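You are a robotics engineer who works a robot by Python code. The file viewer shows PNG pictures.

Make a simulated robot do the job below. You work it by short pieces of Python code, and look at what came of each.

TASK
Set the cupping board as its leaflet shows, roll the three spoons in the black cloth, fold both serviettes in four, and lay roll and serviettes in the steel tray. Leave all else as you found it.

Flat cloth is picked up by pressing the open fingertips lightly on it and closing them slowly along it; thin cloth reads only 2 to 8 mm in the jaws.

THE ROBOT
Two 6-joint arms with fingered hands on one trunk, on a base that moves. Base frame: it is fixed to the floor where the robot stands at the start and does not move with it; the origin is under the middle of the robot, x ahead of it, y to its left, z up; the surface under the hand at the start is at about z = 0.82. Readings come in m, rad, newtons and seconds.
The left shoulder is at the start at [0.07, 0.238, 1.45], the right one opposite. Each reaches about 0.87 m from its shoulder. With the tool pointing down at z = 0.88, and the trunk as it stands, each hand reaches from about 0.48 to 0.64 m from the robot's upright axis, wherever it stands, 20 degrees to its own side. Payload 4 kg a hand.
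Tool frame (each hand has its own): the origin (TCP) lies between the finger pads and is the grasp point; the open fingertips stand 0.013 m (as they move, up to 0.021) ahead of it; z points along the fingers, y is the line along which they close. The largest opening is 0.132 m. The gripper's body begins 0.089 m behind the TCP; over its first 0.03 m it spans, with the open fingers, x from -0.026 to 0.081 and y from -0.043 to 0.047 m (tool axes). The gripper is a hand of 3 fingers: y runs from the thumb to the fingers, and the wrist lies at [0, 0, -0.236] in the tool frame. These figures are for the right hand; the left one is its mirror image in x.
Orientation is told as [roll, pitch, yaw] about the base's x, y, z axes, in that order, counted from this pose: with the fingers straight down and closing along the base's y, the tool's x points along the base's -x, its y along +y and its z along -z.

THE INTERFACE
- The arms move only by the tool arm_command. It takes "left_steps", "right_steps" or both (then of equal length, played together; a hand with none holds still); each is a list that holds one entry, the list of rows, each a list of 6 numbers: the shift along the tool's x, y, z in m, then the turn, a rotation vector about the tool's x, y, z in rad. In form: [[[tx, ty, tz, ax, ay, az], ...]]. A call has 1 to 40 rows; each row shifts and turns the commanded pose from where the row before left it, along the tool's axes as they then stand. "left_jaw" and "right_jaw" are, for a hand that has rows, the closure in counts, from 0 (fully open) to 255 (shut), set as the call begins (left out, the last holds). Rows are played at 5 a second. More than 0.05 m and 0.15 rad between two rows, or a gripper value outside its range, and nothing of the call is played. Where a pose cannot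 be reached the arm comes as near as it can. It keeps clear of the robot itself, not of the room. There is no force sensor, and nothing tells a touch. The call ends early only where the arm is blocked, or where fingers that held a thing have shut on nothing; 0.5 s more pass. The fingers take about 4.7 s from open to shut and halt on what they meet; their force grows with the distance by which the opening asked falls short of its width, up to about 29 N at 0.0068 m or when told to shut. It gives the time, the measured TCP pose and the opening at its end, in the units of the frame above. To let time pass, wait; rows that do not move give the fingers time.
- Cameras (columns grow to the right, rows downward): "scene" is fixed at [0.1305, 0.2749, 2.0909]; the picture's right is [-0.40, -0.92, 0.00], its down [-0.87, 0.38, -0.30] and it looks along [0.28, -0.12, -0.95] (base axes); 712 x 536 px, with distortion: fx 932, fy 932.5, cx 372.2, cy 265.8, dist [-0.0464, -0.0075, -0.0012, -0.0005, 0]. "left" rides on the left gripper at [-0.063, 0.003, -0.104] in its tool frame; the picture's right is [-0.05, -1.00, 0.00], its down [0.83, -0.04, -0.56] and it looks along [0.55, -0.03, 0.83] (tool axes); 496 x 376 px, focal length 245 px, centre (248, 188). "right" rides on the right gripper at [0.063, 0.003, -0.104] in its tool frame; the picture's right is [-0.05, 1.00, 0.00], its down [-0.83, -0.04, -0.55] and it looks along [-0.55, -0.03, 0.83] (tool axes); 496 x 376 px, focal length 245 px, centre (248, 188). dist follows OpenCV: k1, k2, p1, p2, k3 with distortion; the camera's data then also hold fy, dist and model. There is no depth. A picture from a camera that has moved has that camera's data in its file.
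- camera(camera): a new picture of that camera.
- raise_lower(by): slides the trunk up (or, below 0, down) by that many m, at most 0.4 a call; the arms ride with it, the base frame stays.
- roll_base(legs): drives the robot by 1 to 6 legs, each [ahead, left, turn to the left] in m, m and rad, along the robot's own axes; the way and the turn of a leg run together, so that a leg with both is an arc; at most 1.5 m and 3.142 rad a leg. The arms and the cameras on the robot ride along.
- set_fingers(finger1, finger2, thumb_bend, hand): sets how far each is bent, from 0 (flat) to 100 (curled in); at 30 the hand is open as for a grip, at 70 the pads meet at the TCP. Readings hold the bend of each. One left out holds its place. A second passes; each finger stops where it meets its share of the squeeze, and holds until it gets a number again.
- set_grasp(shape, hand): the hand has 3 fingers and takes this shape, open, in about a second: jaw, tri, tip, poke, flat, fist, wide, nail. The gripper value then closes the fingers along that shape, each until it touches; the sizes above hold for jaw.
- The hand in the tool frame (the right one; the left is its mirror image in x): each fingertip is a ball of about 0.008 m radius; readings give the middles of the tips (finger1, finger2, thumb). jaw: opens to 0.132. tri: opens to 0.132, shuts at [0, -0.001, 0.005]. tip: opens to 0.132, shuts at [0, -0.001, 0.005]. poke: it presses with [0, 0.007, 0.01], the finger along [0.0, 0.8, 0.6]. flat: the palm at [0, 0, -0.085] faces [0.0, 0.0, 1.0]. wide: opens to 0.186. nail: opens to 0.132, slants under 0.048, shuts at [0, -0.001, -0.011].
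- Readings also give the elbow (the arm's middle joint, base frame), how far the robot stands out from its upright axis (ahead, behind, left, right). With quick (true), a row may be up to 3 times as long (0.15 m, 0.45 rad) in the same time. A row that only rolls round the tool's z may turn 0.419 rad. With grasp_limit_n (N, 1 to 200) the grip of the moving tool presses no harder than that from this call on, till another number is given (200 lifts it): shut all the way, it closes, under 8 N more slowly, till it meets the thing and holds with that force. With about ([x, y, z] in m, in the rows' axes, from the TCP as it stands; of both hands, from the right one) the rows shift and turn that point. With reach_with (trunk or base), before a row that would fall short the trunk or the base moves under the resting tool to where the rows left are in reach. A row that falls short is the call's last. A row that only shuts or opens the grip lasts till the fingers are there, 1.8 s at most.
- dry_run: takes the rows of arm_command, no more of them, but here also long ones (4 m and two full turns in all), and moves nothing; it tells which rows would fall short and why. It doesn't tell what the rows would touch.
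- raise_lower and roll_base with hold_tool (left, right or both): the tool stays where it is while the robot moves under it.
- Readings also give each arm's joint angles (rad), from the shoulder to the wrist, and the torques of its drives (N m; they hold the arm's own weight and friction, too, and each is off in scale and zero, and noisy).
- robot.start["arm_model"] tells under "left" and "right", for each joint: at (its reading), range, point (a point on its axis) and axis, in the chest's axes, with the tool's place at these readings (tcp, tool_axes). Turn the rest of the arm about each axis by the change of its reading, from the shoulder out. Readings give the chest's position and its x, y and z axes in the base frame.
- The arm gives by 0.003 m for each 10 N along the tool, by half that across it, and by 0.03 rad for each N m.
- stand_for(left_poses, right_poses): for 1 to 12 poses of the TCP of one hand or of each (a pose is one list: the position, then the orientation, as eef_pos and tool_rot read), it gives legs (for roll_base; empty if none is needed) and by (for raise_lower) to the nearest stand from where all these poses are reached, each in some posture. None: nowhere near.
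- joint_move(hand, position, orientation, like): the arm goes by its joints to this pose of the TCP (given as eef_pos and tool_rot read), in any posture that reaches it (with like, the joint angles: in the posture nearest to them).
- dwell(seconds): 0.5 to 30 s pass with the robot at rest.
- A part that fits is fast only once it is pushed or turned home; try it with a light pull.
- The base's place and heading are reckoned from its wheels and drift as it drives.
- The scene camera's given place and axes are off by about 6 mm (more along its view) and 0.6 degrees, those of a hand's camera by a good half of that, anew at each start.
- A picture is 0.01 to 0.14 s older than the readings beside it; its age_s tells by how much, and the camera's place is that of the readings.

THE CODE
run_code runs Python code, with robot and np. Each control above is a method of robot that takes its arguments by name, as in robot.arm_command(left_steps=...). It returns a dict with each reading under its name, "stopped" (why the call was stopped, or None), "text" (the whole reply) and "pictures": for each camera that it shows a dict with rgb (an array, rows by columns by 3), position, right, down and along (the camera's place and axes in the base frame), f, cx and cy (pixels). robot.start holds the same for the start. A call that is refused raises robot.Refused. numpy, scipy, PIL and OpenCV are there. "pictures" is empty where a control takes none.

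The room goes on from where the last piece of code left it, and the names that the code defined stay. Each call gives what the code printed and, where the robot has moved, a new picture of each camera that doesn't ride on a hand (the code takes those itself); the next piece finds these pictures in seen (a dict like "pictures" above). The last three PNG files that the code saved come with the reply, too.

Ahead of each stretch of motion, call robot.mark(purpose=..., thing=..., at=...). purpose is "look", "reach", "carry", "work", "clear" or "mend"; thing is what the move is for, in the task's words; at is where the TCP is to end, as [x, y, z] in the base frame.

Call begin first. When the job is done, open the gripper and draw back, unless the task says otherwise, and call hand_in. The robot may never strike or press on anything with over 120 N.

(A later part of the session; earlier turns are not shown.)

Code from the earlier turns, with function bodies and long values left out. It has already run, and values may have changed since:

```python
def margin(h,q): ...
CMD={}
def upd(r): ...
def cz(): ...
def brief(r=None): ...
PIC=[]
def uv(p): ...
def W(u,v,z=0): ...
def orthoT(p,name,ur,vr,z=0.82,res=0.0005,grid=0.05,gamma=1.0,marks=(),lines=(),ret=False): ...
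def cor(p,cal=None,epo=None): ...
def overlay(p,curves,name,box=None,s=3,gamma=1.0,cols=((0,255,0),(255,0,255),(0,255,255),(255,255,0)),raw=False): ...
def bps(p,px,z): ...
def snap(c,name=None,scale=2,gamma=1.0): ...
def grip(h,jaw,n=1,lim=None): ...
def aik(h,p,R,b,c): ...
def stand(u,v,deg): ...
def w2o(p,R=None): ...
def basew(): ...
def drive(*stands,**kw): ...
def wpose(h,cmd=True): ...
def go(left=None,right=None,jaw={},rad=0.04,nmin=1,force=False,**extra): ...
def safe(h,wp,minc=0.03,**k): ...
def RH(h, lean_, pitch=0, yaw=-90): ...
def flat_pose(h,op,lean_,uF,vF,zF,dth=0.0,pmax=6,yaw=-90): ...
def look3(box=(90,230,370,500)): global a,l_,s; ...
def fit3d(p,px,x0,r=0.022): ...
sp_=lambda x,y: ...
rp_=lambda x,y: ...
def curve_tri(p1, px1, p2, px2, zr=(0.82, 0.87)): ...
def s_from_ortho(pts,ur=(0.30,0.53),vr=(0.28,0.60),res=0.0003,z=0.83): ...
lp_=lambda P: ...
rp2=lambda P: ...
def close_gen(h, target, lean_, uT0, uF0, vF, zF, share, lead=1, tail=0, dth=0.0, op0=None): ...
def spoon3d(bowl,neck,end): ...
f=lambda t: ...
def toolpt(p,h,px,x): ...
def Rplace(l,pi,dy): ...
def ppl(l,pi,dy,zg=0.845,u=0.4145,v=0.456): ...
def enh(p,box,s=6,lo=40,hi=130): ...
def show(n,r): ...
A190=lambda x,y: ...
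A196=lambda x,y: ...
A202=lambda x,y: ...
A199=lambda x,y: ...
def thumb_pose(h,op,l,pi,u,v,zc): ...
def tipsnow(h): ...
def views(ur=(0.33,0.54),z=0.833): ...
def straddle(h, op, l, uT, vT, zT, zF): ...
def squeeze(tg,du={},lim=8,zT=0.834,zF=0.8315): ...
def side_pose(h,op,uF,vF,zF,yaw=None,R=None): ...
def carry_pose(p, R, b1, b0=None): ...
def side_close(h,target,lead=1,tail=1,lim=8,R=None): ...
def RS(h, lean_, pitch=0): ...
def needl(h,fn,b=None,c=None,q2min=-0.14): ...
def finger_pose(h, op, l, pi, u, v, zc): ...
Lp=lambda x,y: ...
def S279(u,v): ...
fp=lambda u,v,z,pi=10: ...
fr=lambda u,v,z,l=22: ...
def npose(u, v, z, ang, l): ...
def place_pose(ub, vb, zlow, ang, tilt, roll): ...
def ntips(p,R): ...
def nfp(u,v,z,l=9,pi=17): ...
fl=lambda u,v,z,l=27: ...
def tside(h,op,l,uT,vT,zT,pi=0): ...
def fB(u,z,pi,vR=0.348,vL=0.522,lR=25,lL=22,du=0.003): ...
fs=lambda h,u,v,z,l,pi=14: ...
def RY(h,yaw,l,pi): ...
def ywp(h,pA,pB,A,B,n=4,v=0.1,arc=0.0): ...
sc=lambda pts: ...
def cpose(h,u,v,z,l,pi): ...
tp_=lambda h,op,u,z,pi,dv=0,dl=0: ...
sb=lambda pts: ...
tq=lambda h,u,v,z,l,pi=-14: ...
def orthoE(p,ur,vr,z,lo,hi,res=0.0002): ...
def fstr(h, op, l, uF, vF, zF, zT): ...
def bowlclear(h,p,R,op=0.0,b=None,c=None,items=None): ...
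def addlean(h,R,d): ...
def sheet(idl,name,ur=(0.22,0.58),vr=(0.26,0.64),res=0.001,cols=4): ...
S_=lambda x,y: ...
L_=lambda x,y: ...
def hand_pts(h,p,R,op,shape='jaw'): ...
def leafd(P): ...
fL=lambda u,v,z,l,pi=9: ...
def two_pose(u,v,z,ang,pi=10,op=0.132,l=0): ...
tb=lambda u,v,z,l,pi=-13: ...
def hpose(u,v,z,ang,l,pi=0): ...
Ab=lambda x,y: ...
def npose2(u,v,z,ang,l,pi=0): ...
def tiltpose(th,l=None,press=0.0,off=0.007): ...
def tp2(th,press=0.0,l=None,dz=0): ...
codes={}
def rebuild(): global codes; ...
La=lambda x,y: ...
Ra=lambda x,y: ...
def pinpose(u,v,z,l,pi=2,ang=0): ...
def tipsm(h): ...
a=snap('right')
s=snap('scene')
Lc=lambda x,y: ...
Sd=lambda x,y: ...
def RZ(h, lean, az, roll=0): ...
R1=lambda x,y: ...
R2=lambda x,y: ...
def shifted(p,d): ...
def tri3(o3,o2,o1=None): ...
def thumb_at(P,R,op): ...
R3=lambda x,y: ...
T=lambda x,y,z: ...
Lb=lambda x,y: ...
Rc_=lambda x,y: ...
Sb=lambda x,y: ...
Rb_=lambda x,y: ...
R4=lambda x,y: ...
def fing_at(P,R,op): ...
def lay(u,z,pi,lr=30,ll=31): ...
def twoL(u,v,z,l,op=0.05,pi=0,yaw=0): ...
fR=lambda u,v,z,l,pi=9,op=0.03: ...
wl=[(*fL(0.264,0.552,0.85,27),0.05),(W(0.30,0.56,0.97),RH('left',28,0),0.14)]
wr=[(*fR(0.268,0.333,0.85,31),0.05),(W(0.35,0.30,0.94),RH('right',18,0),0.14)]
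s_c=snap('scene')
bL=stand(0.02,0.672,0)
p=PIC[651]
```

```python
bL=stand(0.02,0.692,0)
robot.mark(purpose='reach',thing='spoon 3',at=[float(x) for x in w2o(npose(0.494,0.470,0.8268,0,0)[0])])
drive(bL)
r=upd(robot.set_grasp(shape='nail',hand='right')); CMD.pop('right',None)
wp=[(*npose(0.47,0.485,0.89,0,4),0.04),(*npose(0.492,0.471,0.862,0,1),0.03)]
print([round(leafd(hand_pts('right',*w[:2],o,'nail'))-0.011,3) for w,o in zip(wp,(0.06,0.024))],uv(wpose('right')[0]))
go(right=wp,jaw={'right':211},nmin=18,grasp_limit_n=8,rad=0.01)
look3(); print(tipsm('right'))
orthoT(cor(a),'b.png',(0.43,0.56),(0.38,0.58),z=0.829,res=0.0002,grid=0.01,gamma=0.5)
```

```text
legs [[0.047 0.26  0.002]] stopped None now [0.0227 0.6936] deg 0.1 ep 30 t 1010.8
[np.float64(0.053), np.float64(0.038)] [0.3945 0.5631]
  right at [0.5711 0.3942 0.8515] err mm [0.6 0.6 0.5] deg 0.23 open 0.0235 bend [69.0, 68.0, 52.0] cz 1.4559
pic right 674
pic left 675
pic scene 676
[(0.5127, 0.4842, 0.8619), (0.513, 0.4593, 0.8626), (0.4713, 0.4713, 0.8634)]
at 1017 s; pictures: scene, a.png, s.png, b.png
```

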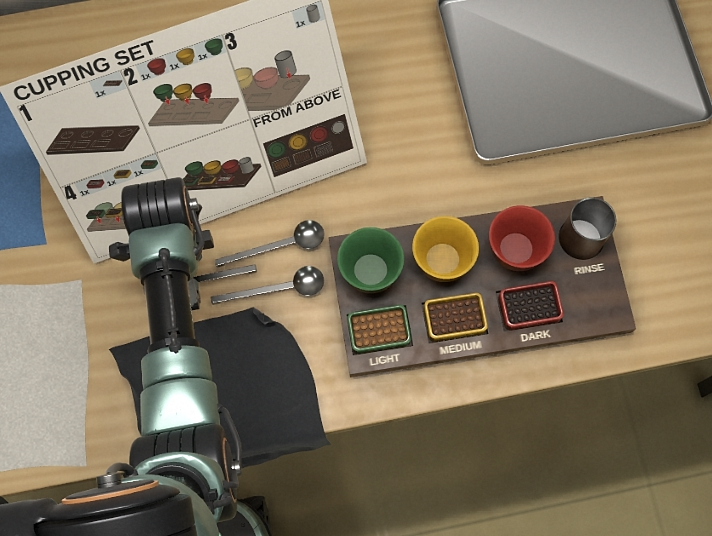

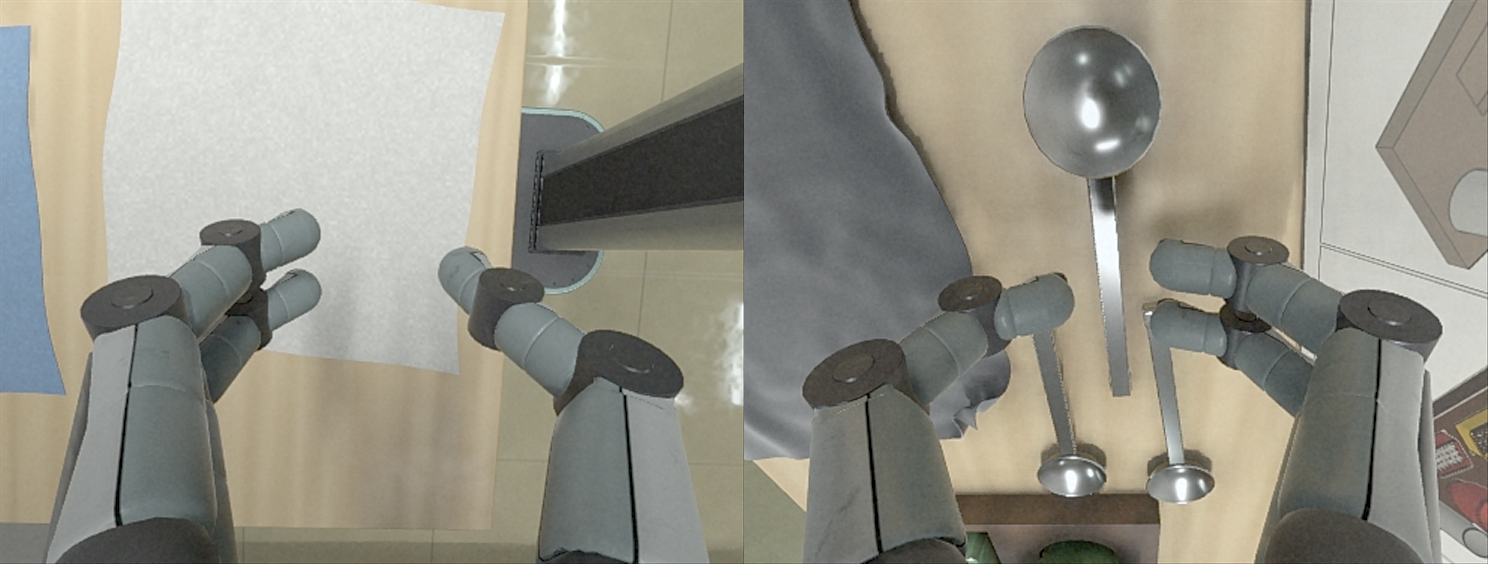

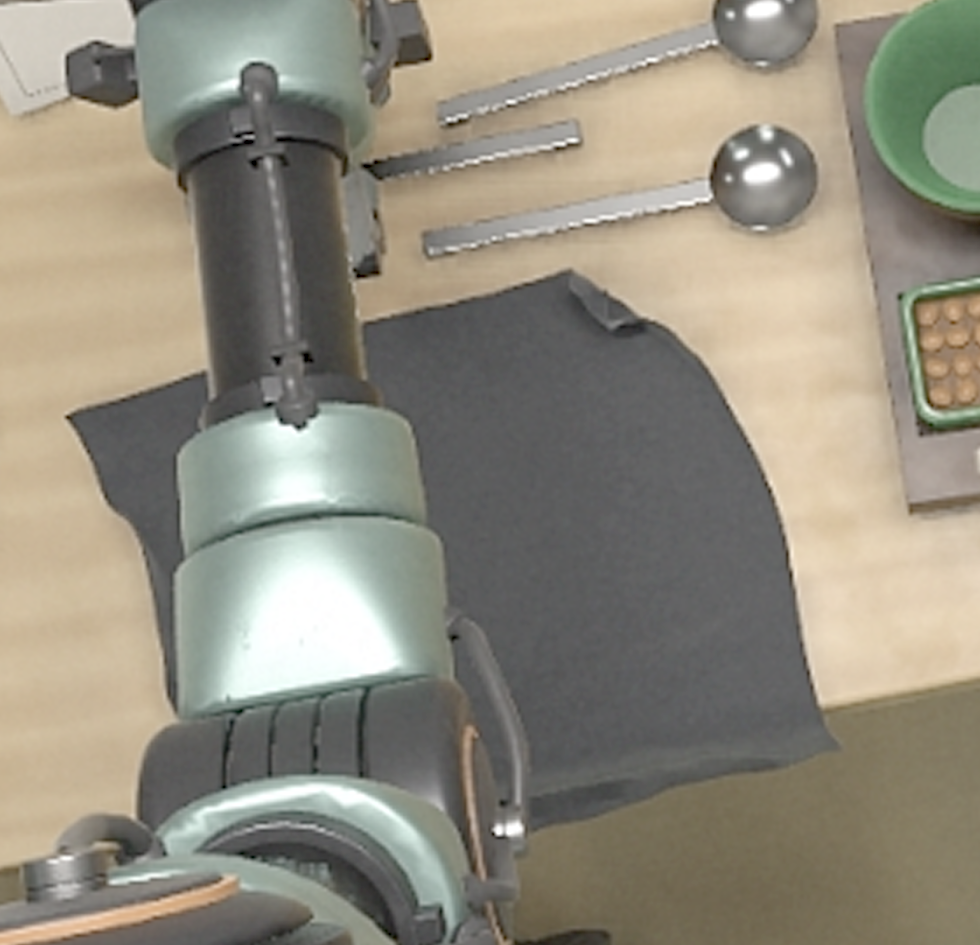

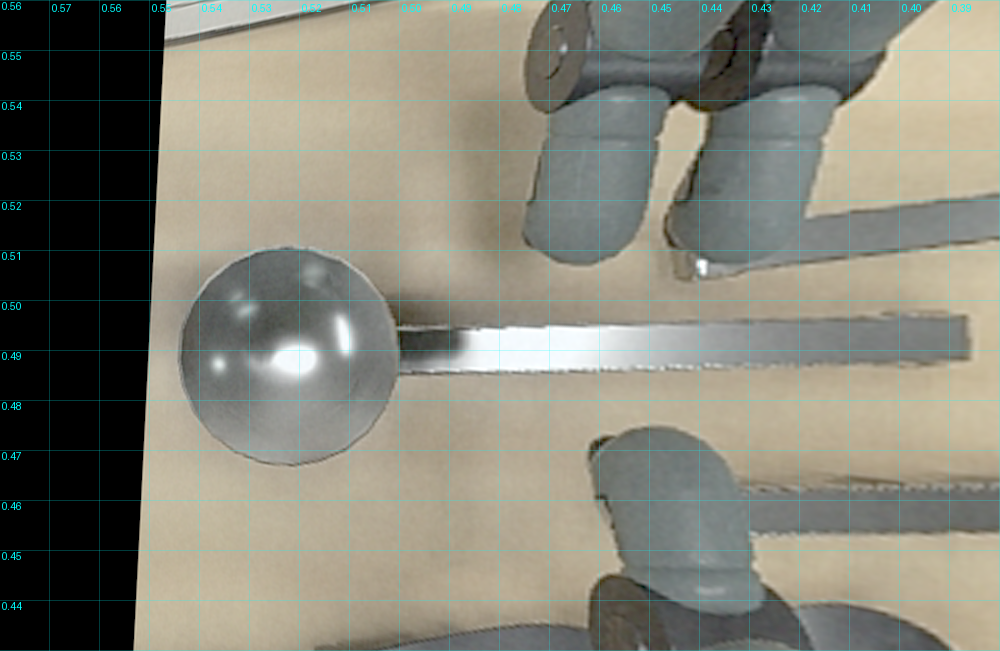

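```python
gS=(0.4904,0.474)
go(right=[(*npose(*gS,0.84,1.2,0.5),0.07),(*npose(*gS,0.8270,1.2,0.3),0.025)],rad=0.005)
grip('right',255,1,lim=6)
a=snap('right'); overlay(a,[],'a.png',s=2,gamma=0.6)
```

```text
right at [0.5694 0.3984 0.8171] err mm [-0.   1.7  1.1] deg 0.45 open 0.0235 bend [69.0, 68.0, 52.0] cz 1.4559
 grip right t 1020.0 open 0.007 bend [74.0, 74.0, 89.0] tips [[0.0122, 0.0102, -0.0113], [-0.0124, 0.0097, -0.0127], [-0.0002, -0.0121, -0.013]] None
pic right 677
at 1020 s; pictures: scene, a.png
```

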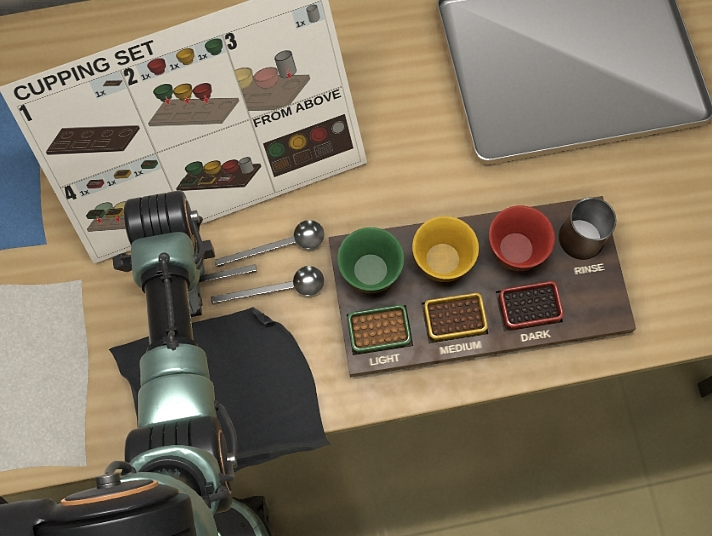

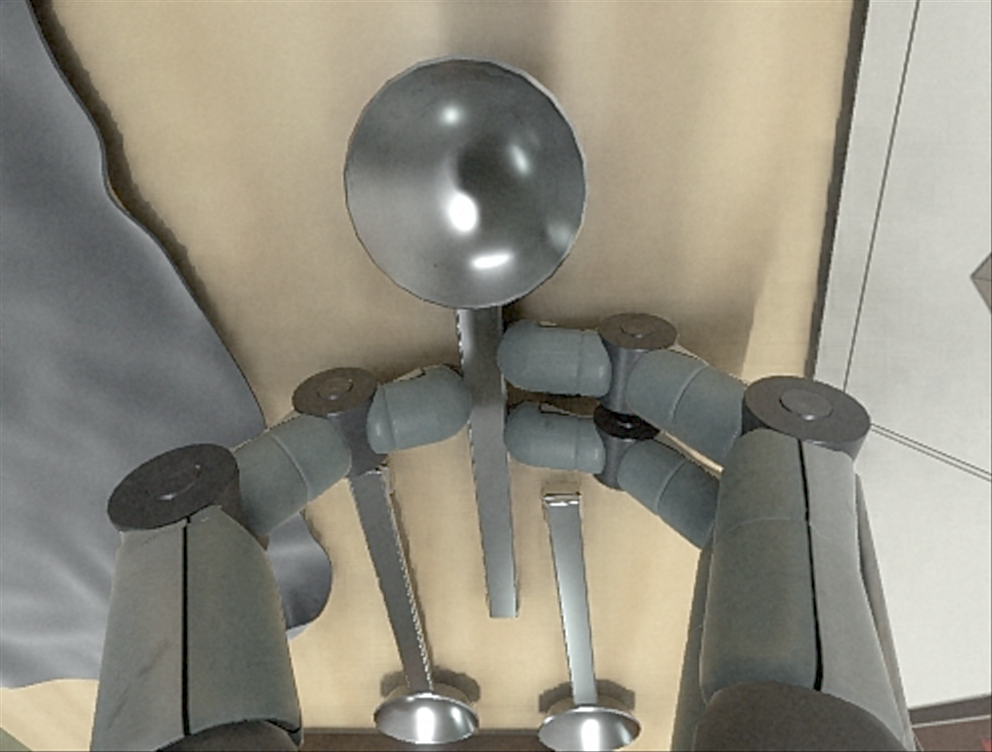

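```python
g3=(0.3417,0.488)
wp=[(*npose(*gS,0.836,1.2,0.3),0.035),(*npose(0.485,0.476,0.853,2,0.3),0.05),(*npose(0.345,0.488,0.853,8.9,0.3),0.10),(*npose(*g3,0.838,8.9,0.3),0.04)]
robot.mark(purpose='carry',thing='spoon 3 (onto the black cloth)',at=[float(x) for x in w2o(npose(*g3,0.8305,8.9,0.3)[0])])
go(right=wp,rad=0.01)
look3(); orthoT(cor(a),'b.png',(0.28,0.45),(0.38,0.60),z=0.83,res=0.00025,grid=0.01,gamma=0.5)
```

```text
right at [0.4251 0.4363 0.8274] err mm [0.1 1.5 0.4] deg 0.15 open 0.0068 bend [74.0, 74.0, 89.0] cz 1.4559
pic right 678
pic left 679
pic scene 680
at 1023 s; pictures: scene, a.png, s.png, b.png
```

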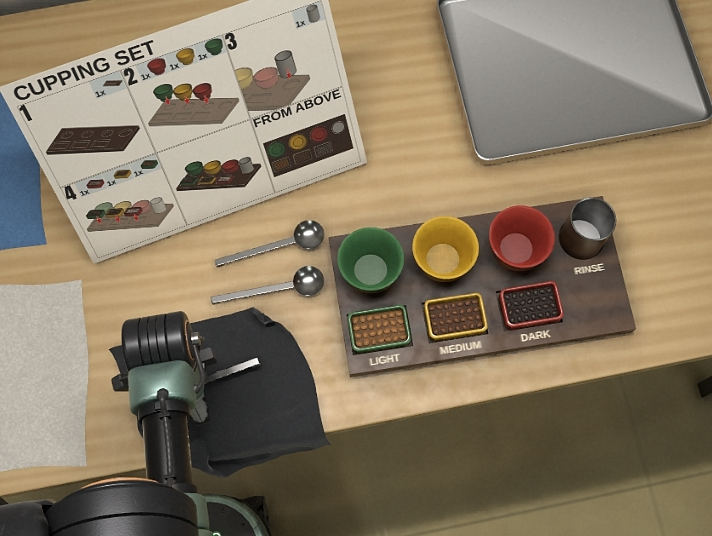

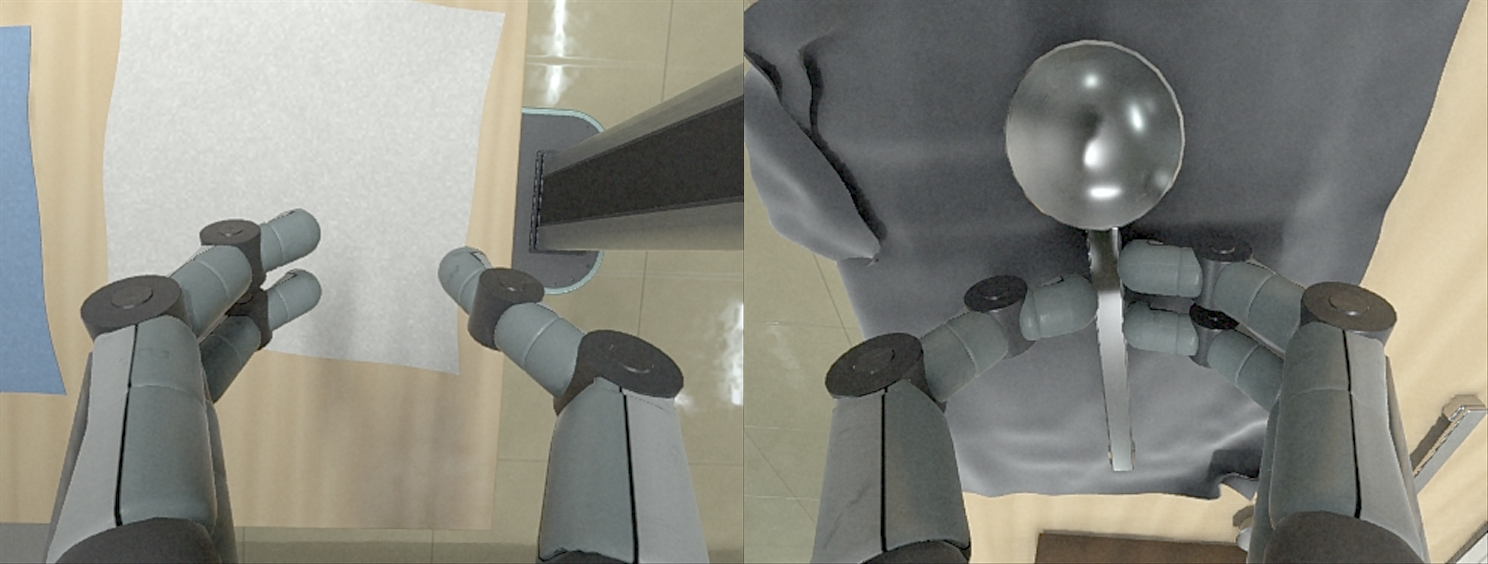

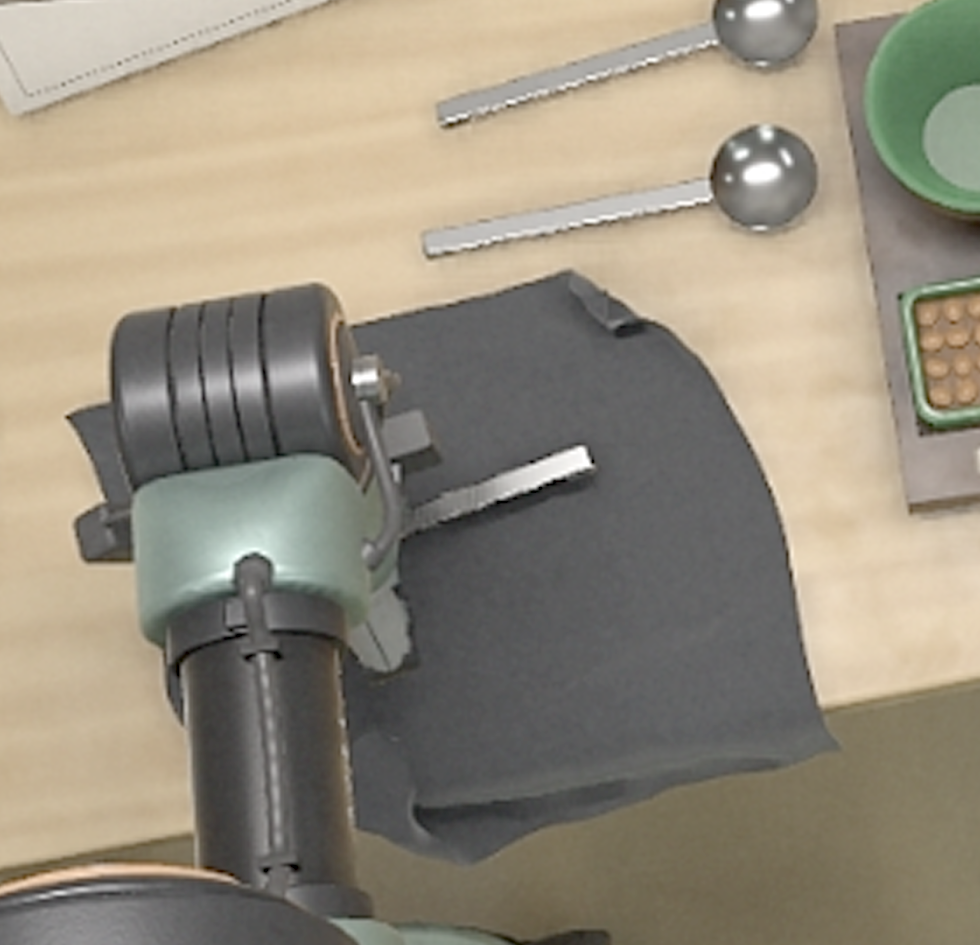

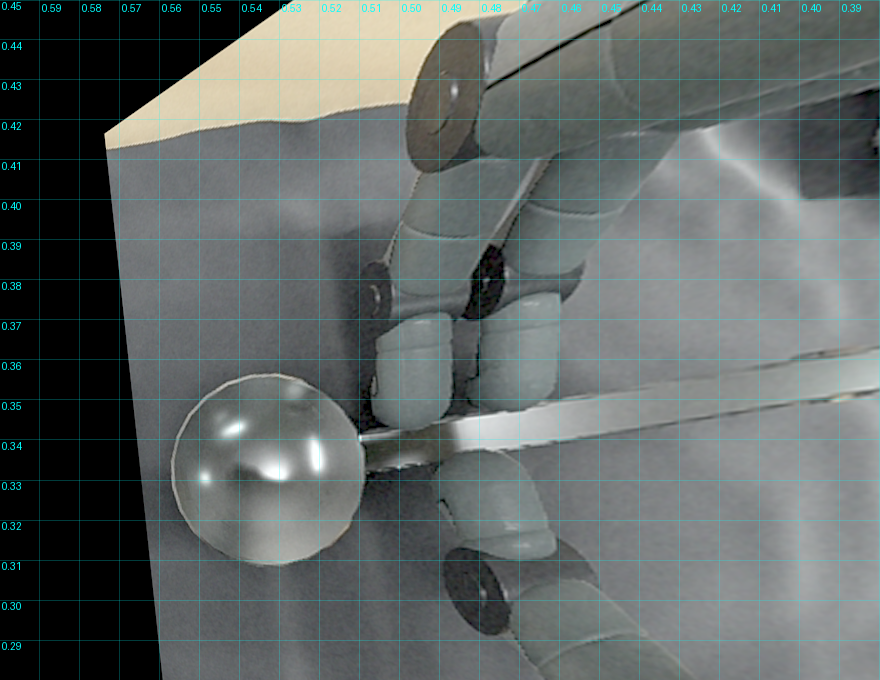

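```python
go(right=[(*npose(*g3,0.8298,8.9,0.3),0.025)])
grip('right',211,1,lim=8)
a_r=snap('right')
robot.mark(purpose='reach',thing='spoon 2',at=[float(x) for x in w2o(npose(0.459,0.361,0.827,0,0)[0])])
wp=[(*npose(0.342,0.487,0.853,8.9,0.3),0.06),(*npose(0.459,0.361,0.862,0,0.5),0.14)]
go(right=wp,rad=0.01)
look3(); orthoT(cor(a),'b.png',(0.40,0.56),(0.27,0.47),z=0.829,res=0.0002,grid=0.01,gamma=0.5)
```

```text
right at [0.4248 0.436  0.8191] err mm [-0.2  1.2  0.3] deg 0.12 open 0.0062 bend [74.0, 74.0, 57.0] cz 1.4559
 grip right t 1025.0 open 0.0231 bend [69.0, 68.0, 52.0] tips [[0.0121, 0.0204, -0.0112], [-0.0113, 0.0193, -0.01], [-0.0003, -0.0209, -0.0118]] None
pic right 681
  right at [0.5209 0.2908 0.8512] err mm [0.9 0.4 0.2] deg 0.51 open 0.0231 bend [69.0, 68.0, 53.0] cz 1.4559
pic right 682
pic left 683
pic scene 684
at 1027 s; pictures: scene, a.png, s.png, b.png
```

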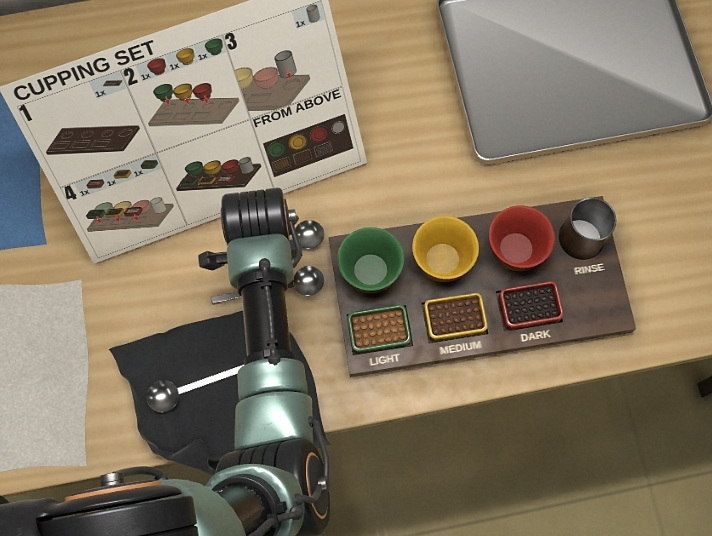

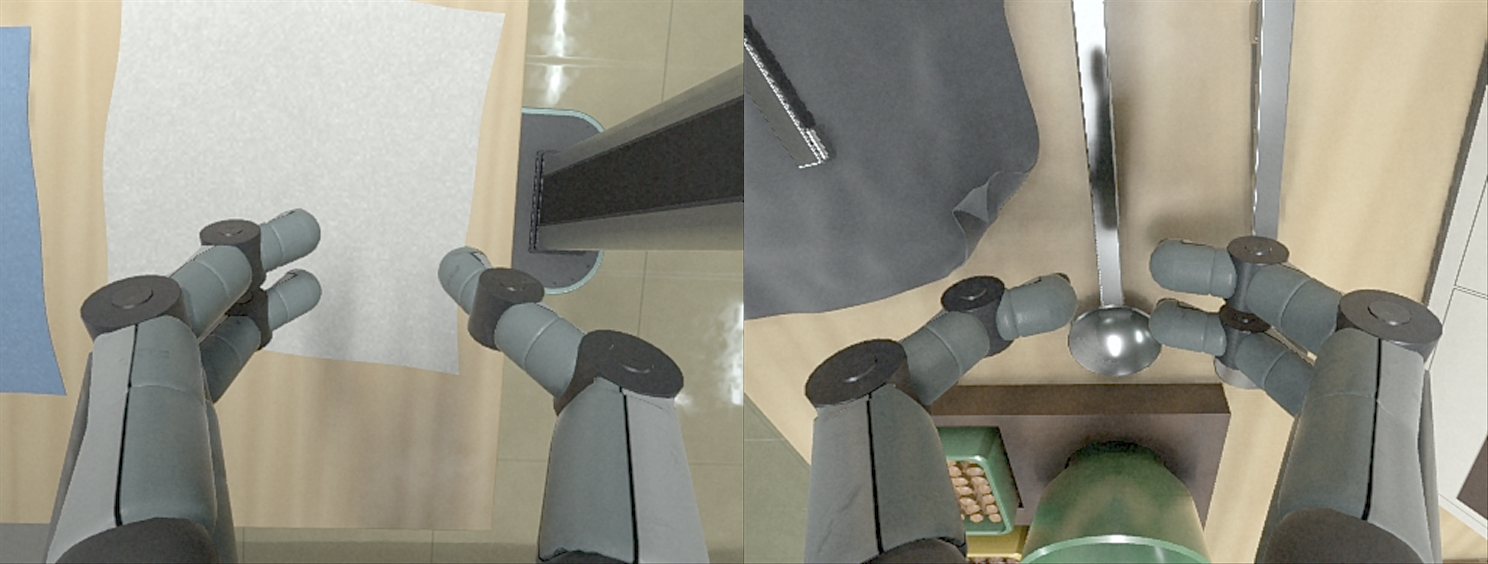

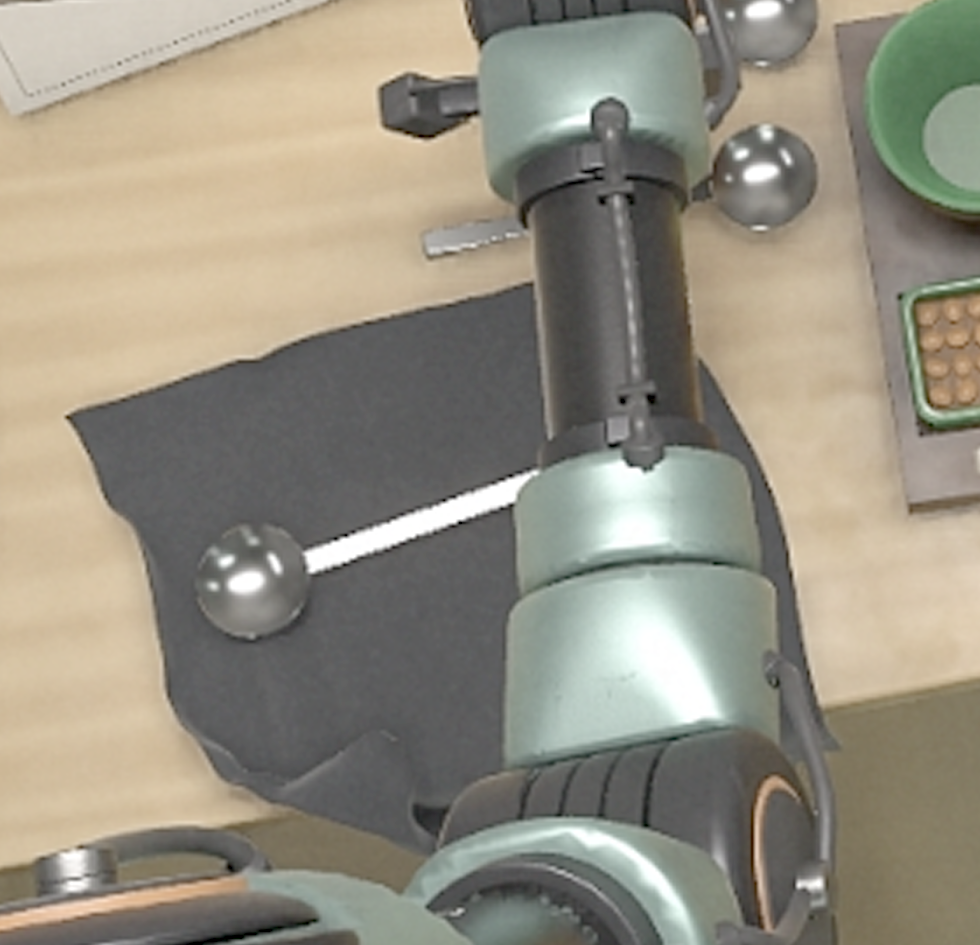

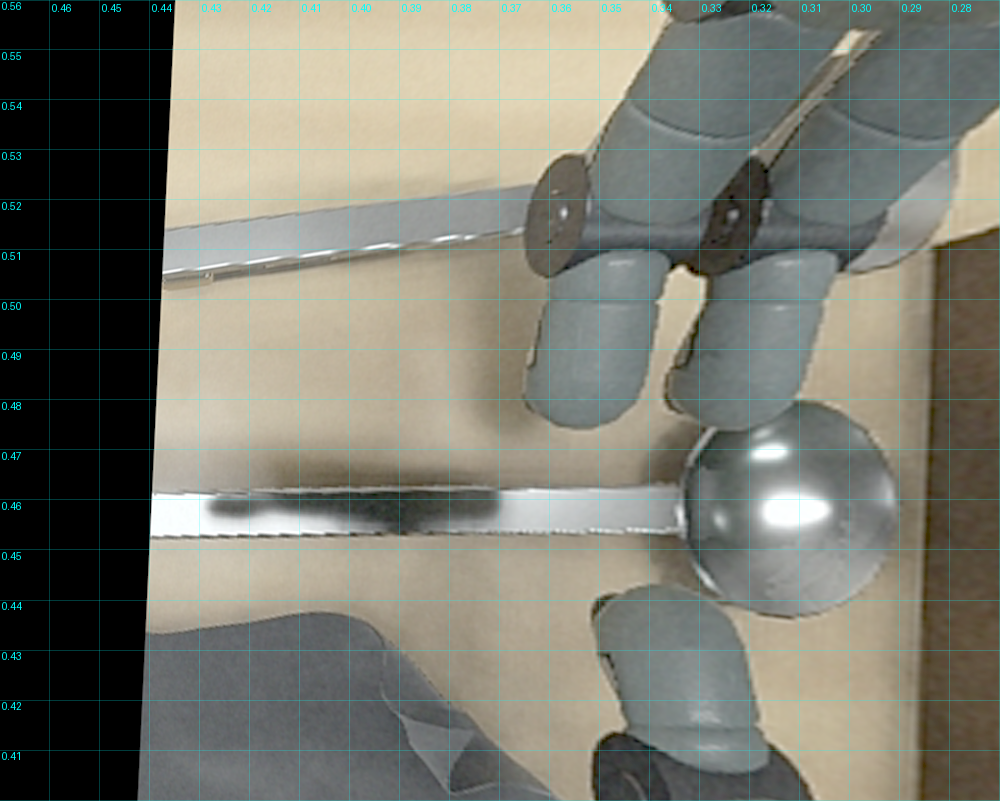

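```python
T3=bps(a,np.array([[(811-744)/1.5,164/1.5]]),0.8305)[0]; print('s3 tip',uv(T3))
B3s=bps(s,sc([(252,580)]),0.8315)[0]; print('s3 bowl scene',uv(B3s), uv(bps(s,sc([(535,480)]),0.8305)[0]))
gS=(0.4578,0.3595)
go(right=[(*npose(*gS,0.84,0.7,0.5),0.07),(*npose(*gS,0.8270,0.7,0.3),0.025)],rad=0.005)
grip('right',255,1,lim=6)
a=snap('right'); overlay(a,[],'a.png',s=2,gamma=0.6)
```

```text
s3 tip [0.3588 0.3996]
s3 bowl scene [0.3349 0.5313] [0.3535 0.4173]
  right at [0.5189 0.2904 0.8168] err mm [0.4 1.3 0.8] deg 0.12 open 0.0233 bend [69.0, 69.0, 53.0] cz 1.456
 grip right t 1030.2 open 0.007 bend [74.0, 74.0, 57.0] tips [[0.0124, 0.0102, -0.0118], [-0.0122, 0.0097, -0.0109], [0.0009, -0.0135, -0.0123]] None
pic right 685
at 1030 s; pictures: scene, a.png
```

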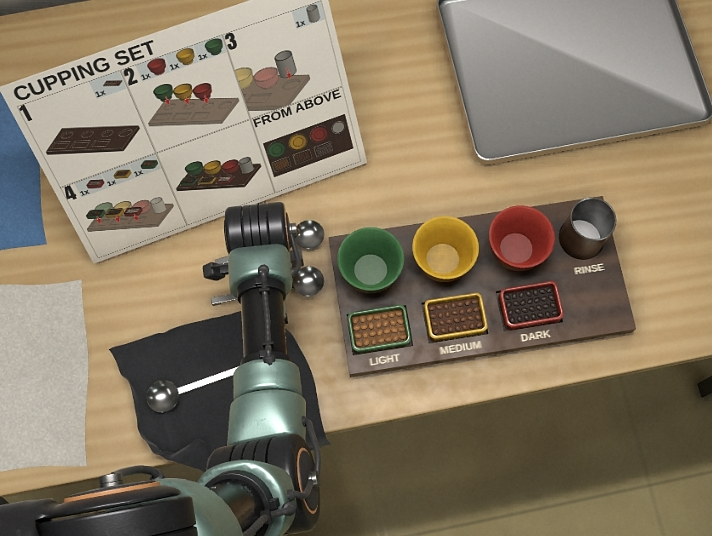

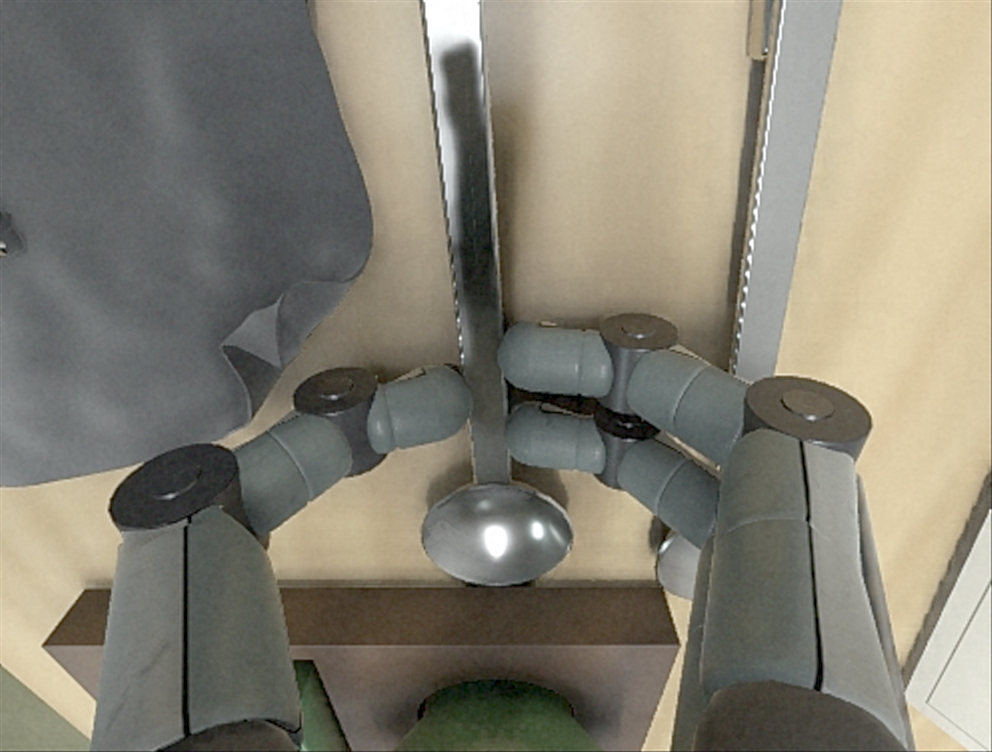

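```python
g2=(0.339,0.4195)
wp=[(*npose(*gS,0.836,0.7,0.3),0.035),(*npose(0.452,0.362,0.858,1,0.3),0.05),(*npose(0.345,0.416,0.858,9.3,-1),0.10),(*npose(*g2,0.8405,9.3,-4.5),0.035)]
robot.mark(purpose='carry',thing='spoon 2 (onto the black cloth)',at=[float(x) for x in w2o(wp[-1][0])])
go(right=wp,rad=0.01)
look3(); print(tipsm('right')); overlay(a,[],'b.png',s=2.2,gamma=0.55)
```

```text
right at [0.4108 0.3685 0.8303] err mm [-0.3  1.7  0.8] deg 0.23 open 0.0064 bend [74.0, 74.0, 57.0] cz 1.4559
pic right 686
pic left 687
pic scene 688
[(0.3464, 0.435, 0.8411), (0.3499, 0.4107, 0.8421), (0.3249, 0.4199, 0.8425)]
at 1033 s; pictures: scene, a.png, s.png, b.png
```

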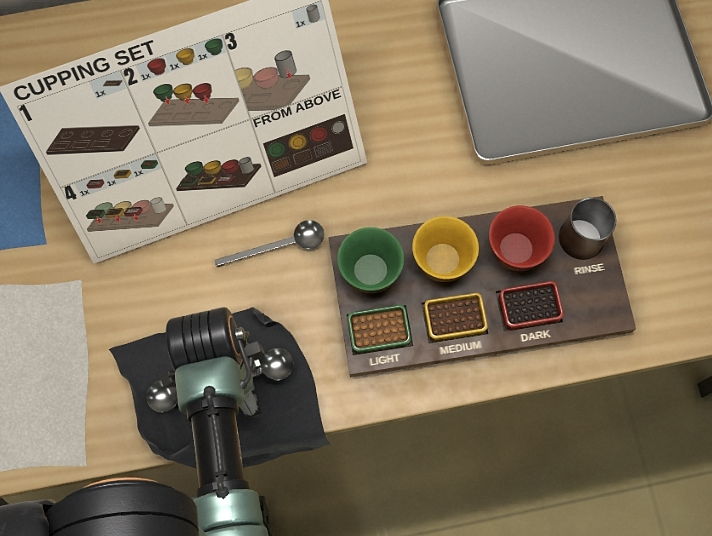

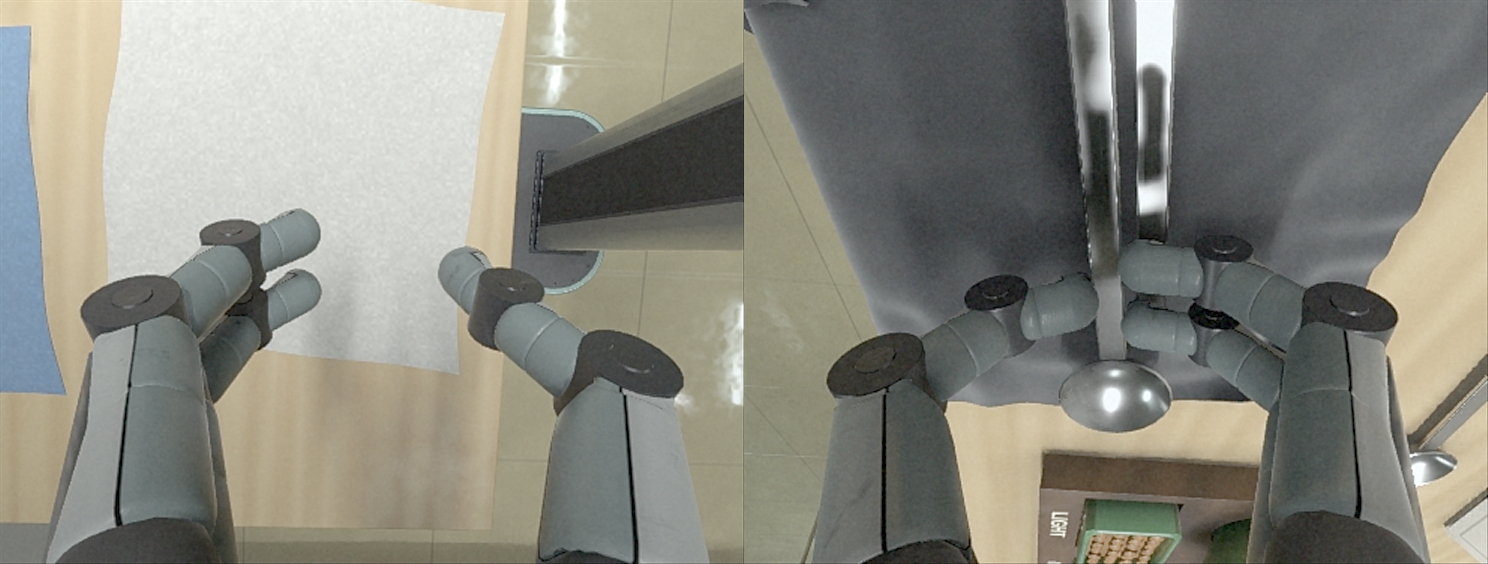

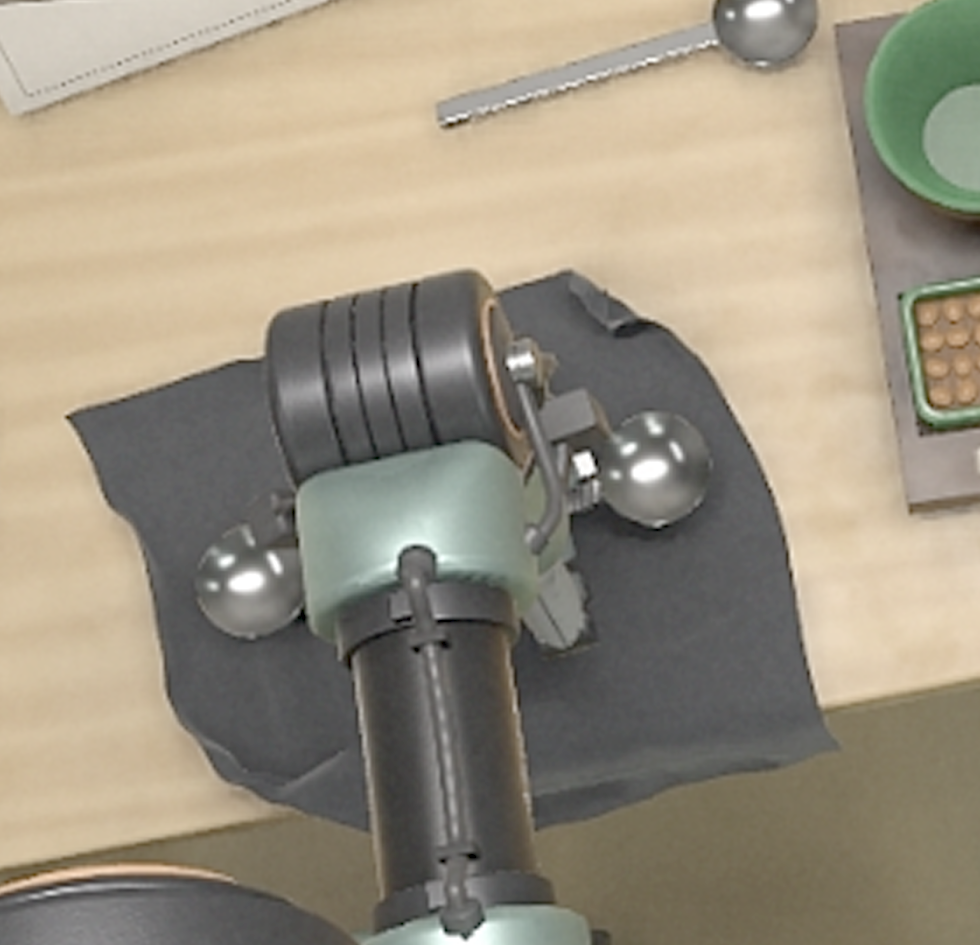

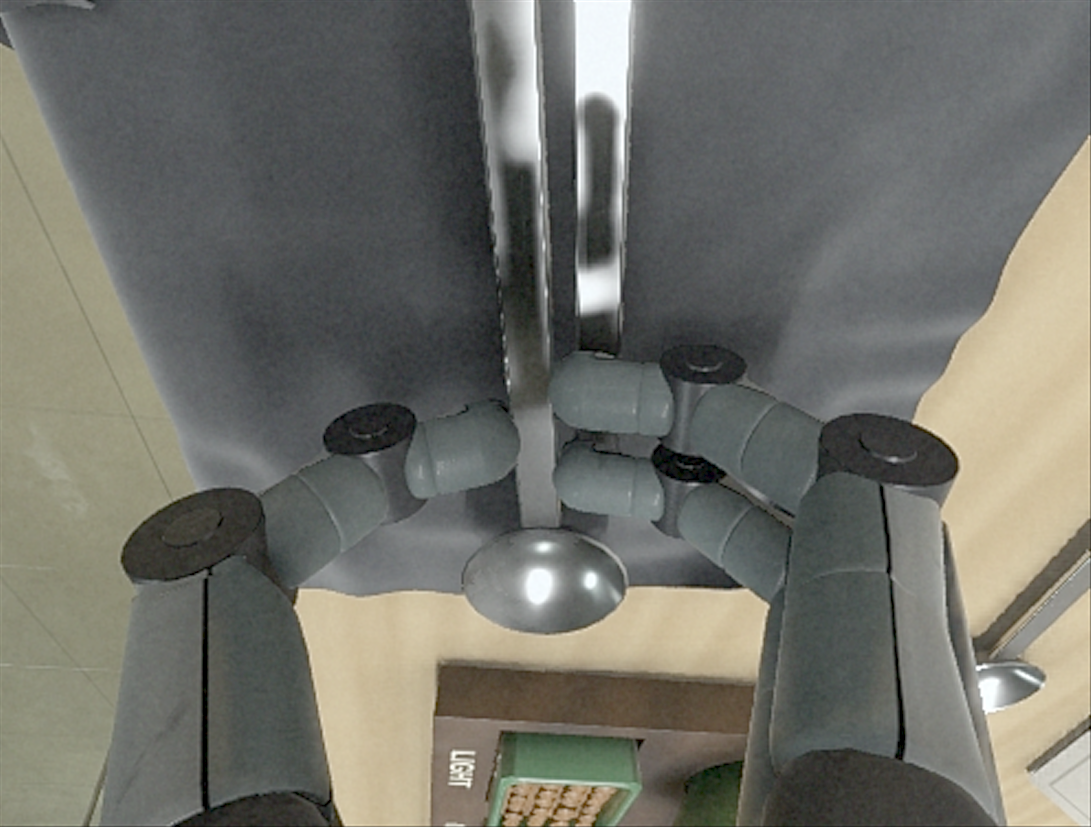

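```python
rebuild()
print(len(codes))
print(codes[-1] if isinstance(codes,list) else codes[max(codes)])
print(codes[-2] if isinstance(codes,list) else codes[max(codes)-1])
look3()
print(brief())
```

```text
478
import datetime
print(datetime.datetime.now(datetime.timezone.utc))
rebuild()
print(len(codes))
print(codes[-1] if isinstance(codes,list) else codes[max(codes)])
print(codes[-2] if isinstance(codes,list) else codes[max(codes)-1])
look3()
print(brief())
g2=(0.339,0.4195)
wp=[(*npose(*gS,0.836,0.7,0.3),0.035),(*npose(0.452,0.362,0.858,1,0.3),0.05),(*npose(0.345,0.416,0.858,9.3,-1),0.10),(*npose(*g2,0.8405,9.3,-4.5),0.035)]
robot.mark(purpose='carry',thing='spoon 2 (onto the black cloth)',at=[float(x) for x in w2o(wp[-1][0])])
go(right=wp,rad=0.01)
look3(); print(tipsm('right')); overlay(a,[],'b.png',s=2.2,gamma=0.55)
pic right 689
pic left 690
pic scene 691
t 1033.0 stopped None base [0.144, 0.6898, -0.162] cz 1.4559 out [0.39, 0.26, 0.3, 0.31]
  left [0.4834, 0.7671, 0.9695] [0.002, -0.494, -1.735] open 0.0405 bend [58.0, 58.0, 58.0] q [-0.288, 0.026, 0.0, 2.073, 0.529, -1.751, 0.112]
  right [0.4108, 0.3685, 0.8303] [0.0, -0.075, -1.571] open 0.0064 bend [74.0, 74.0, 57.0] q [-0.297, 0.063, 0.0, 1.723, -0.014, -1.414, -0.143]
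None
at 1033 s; pictures: a.png, s.png
```

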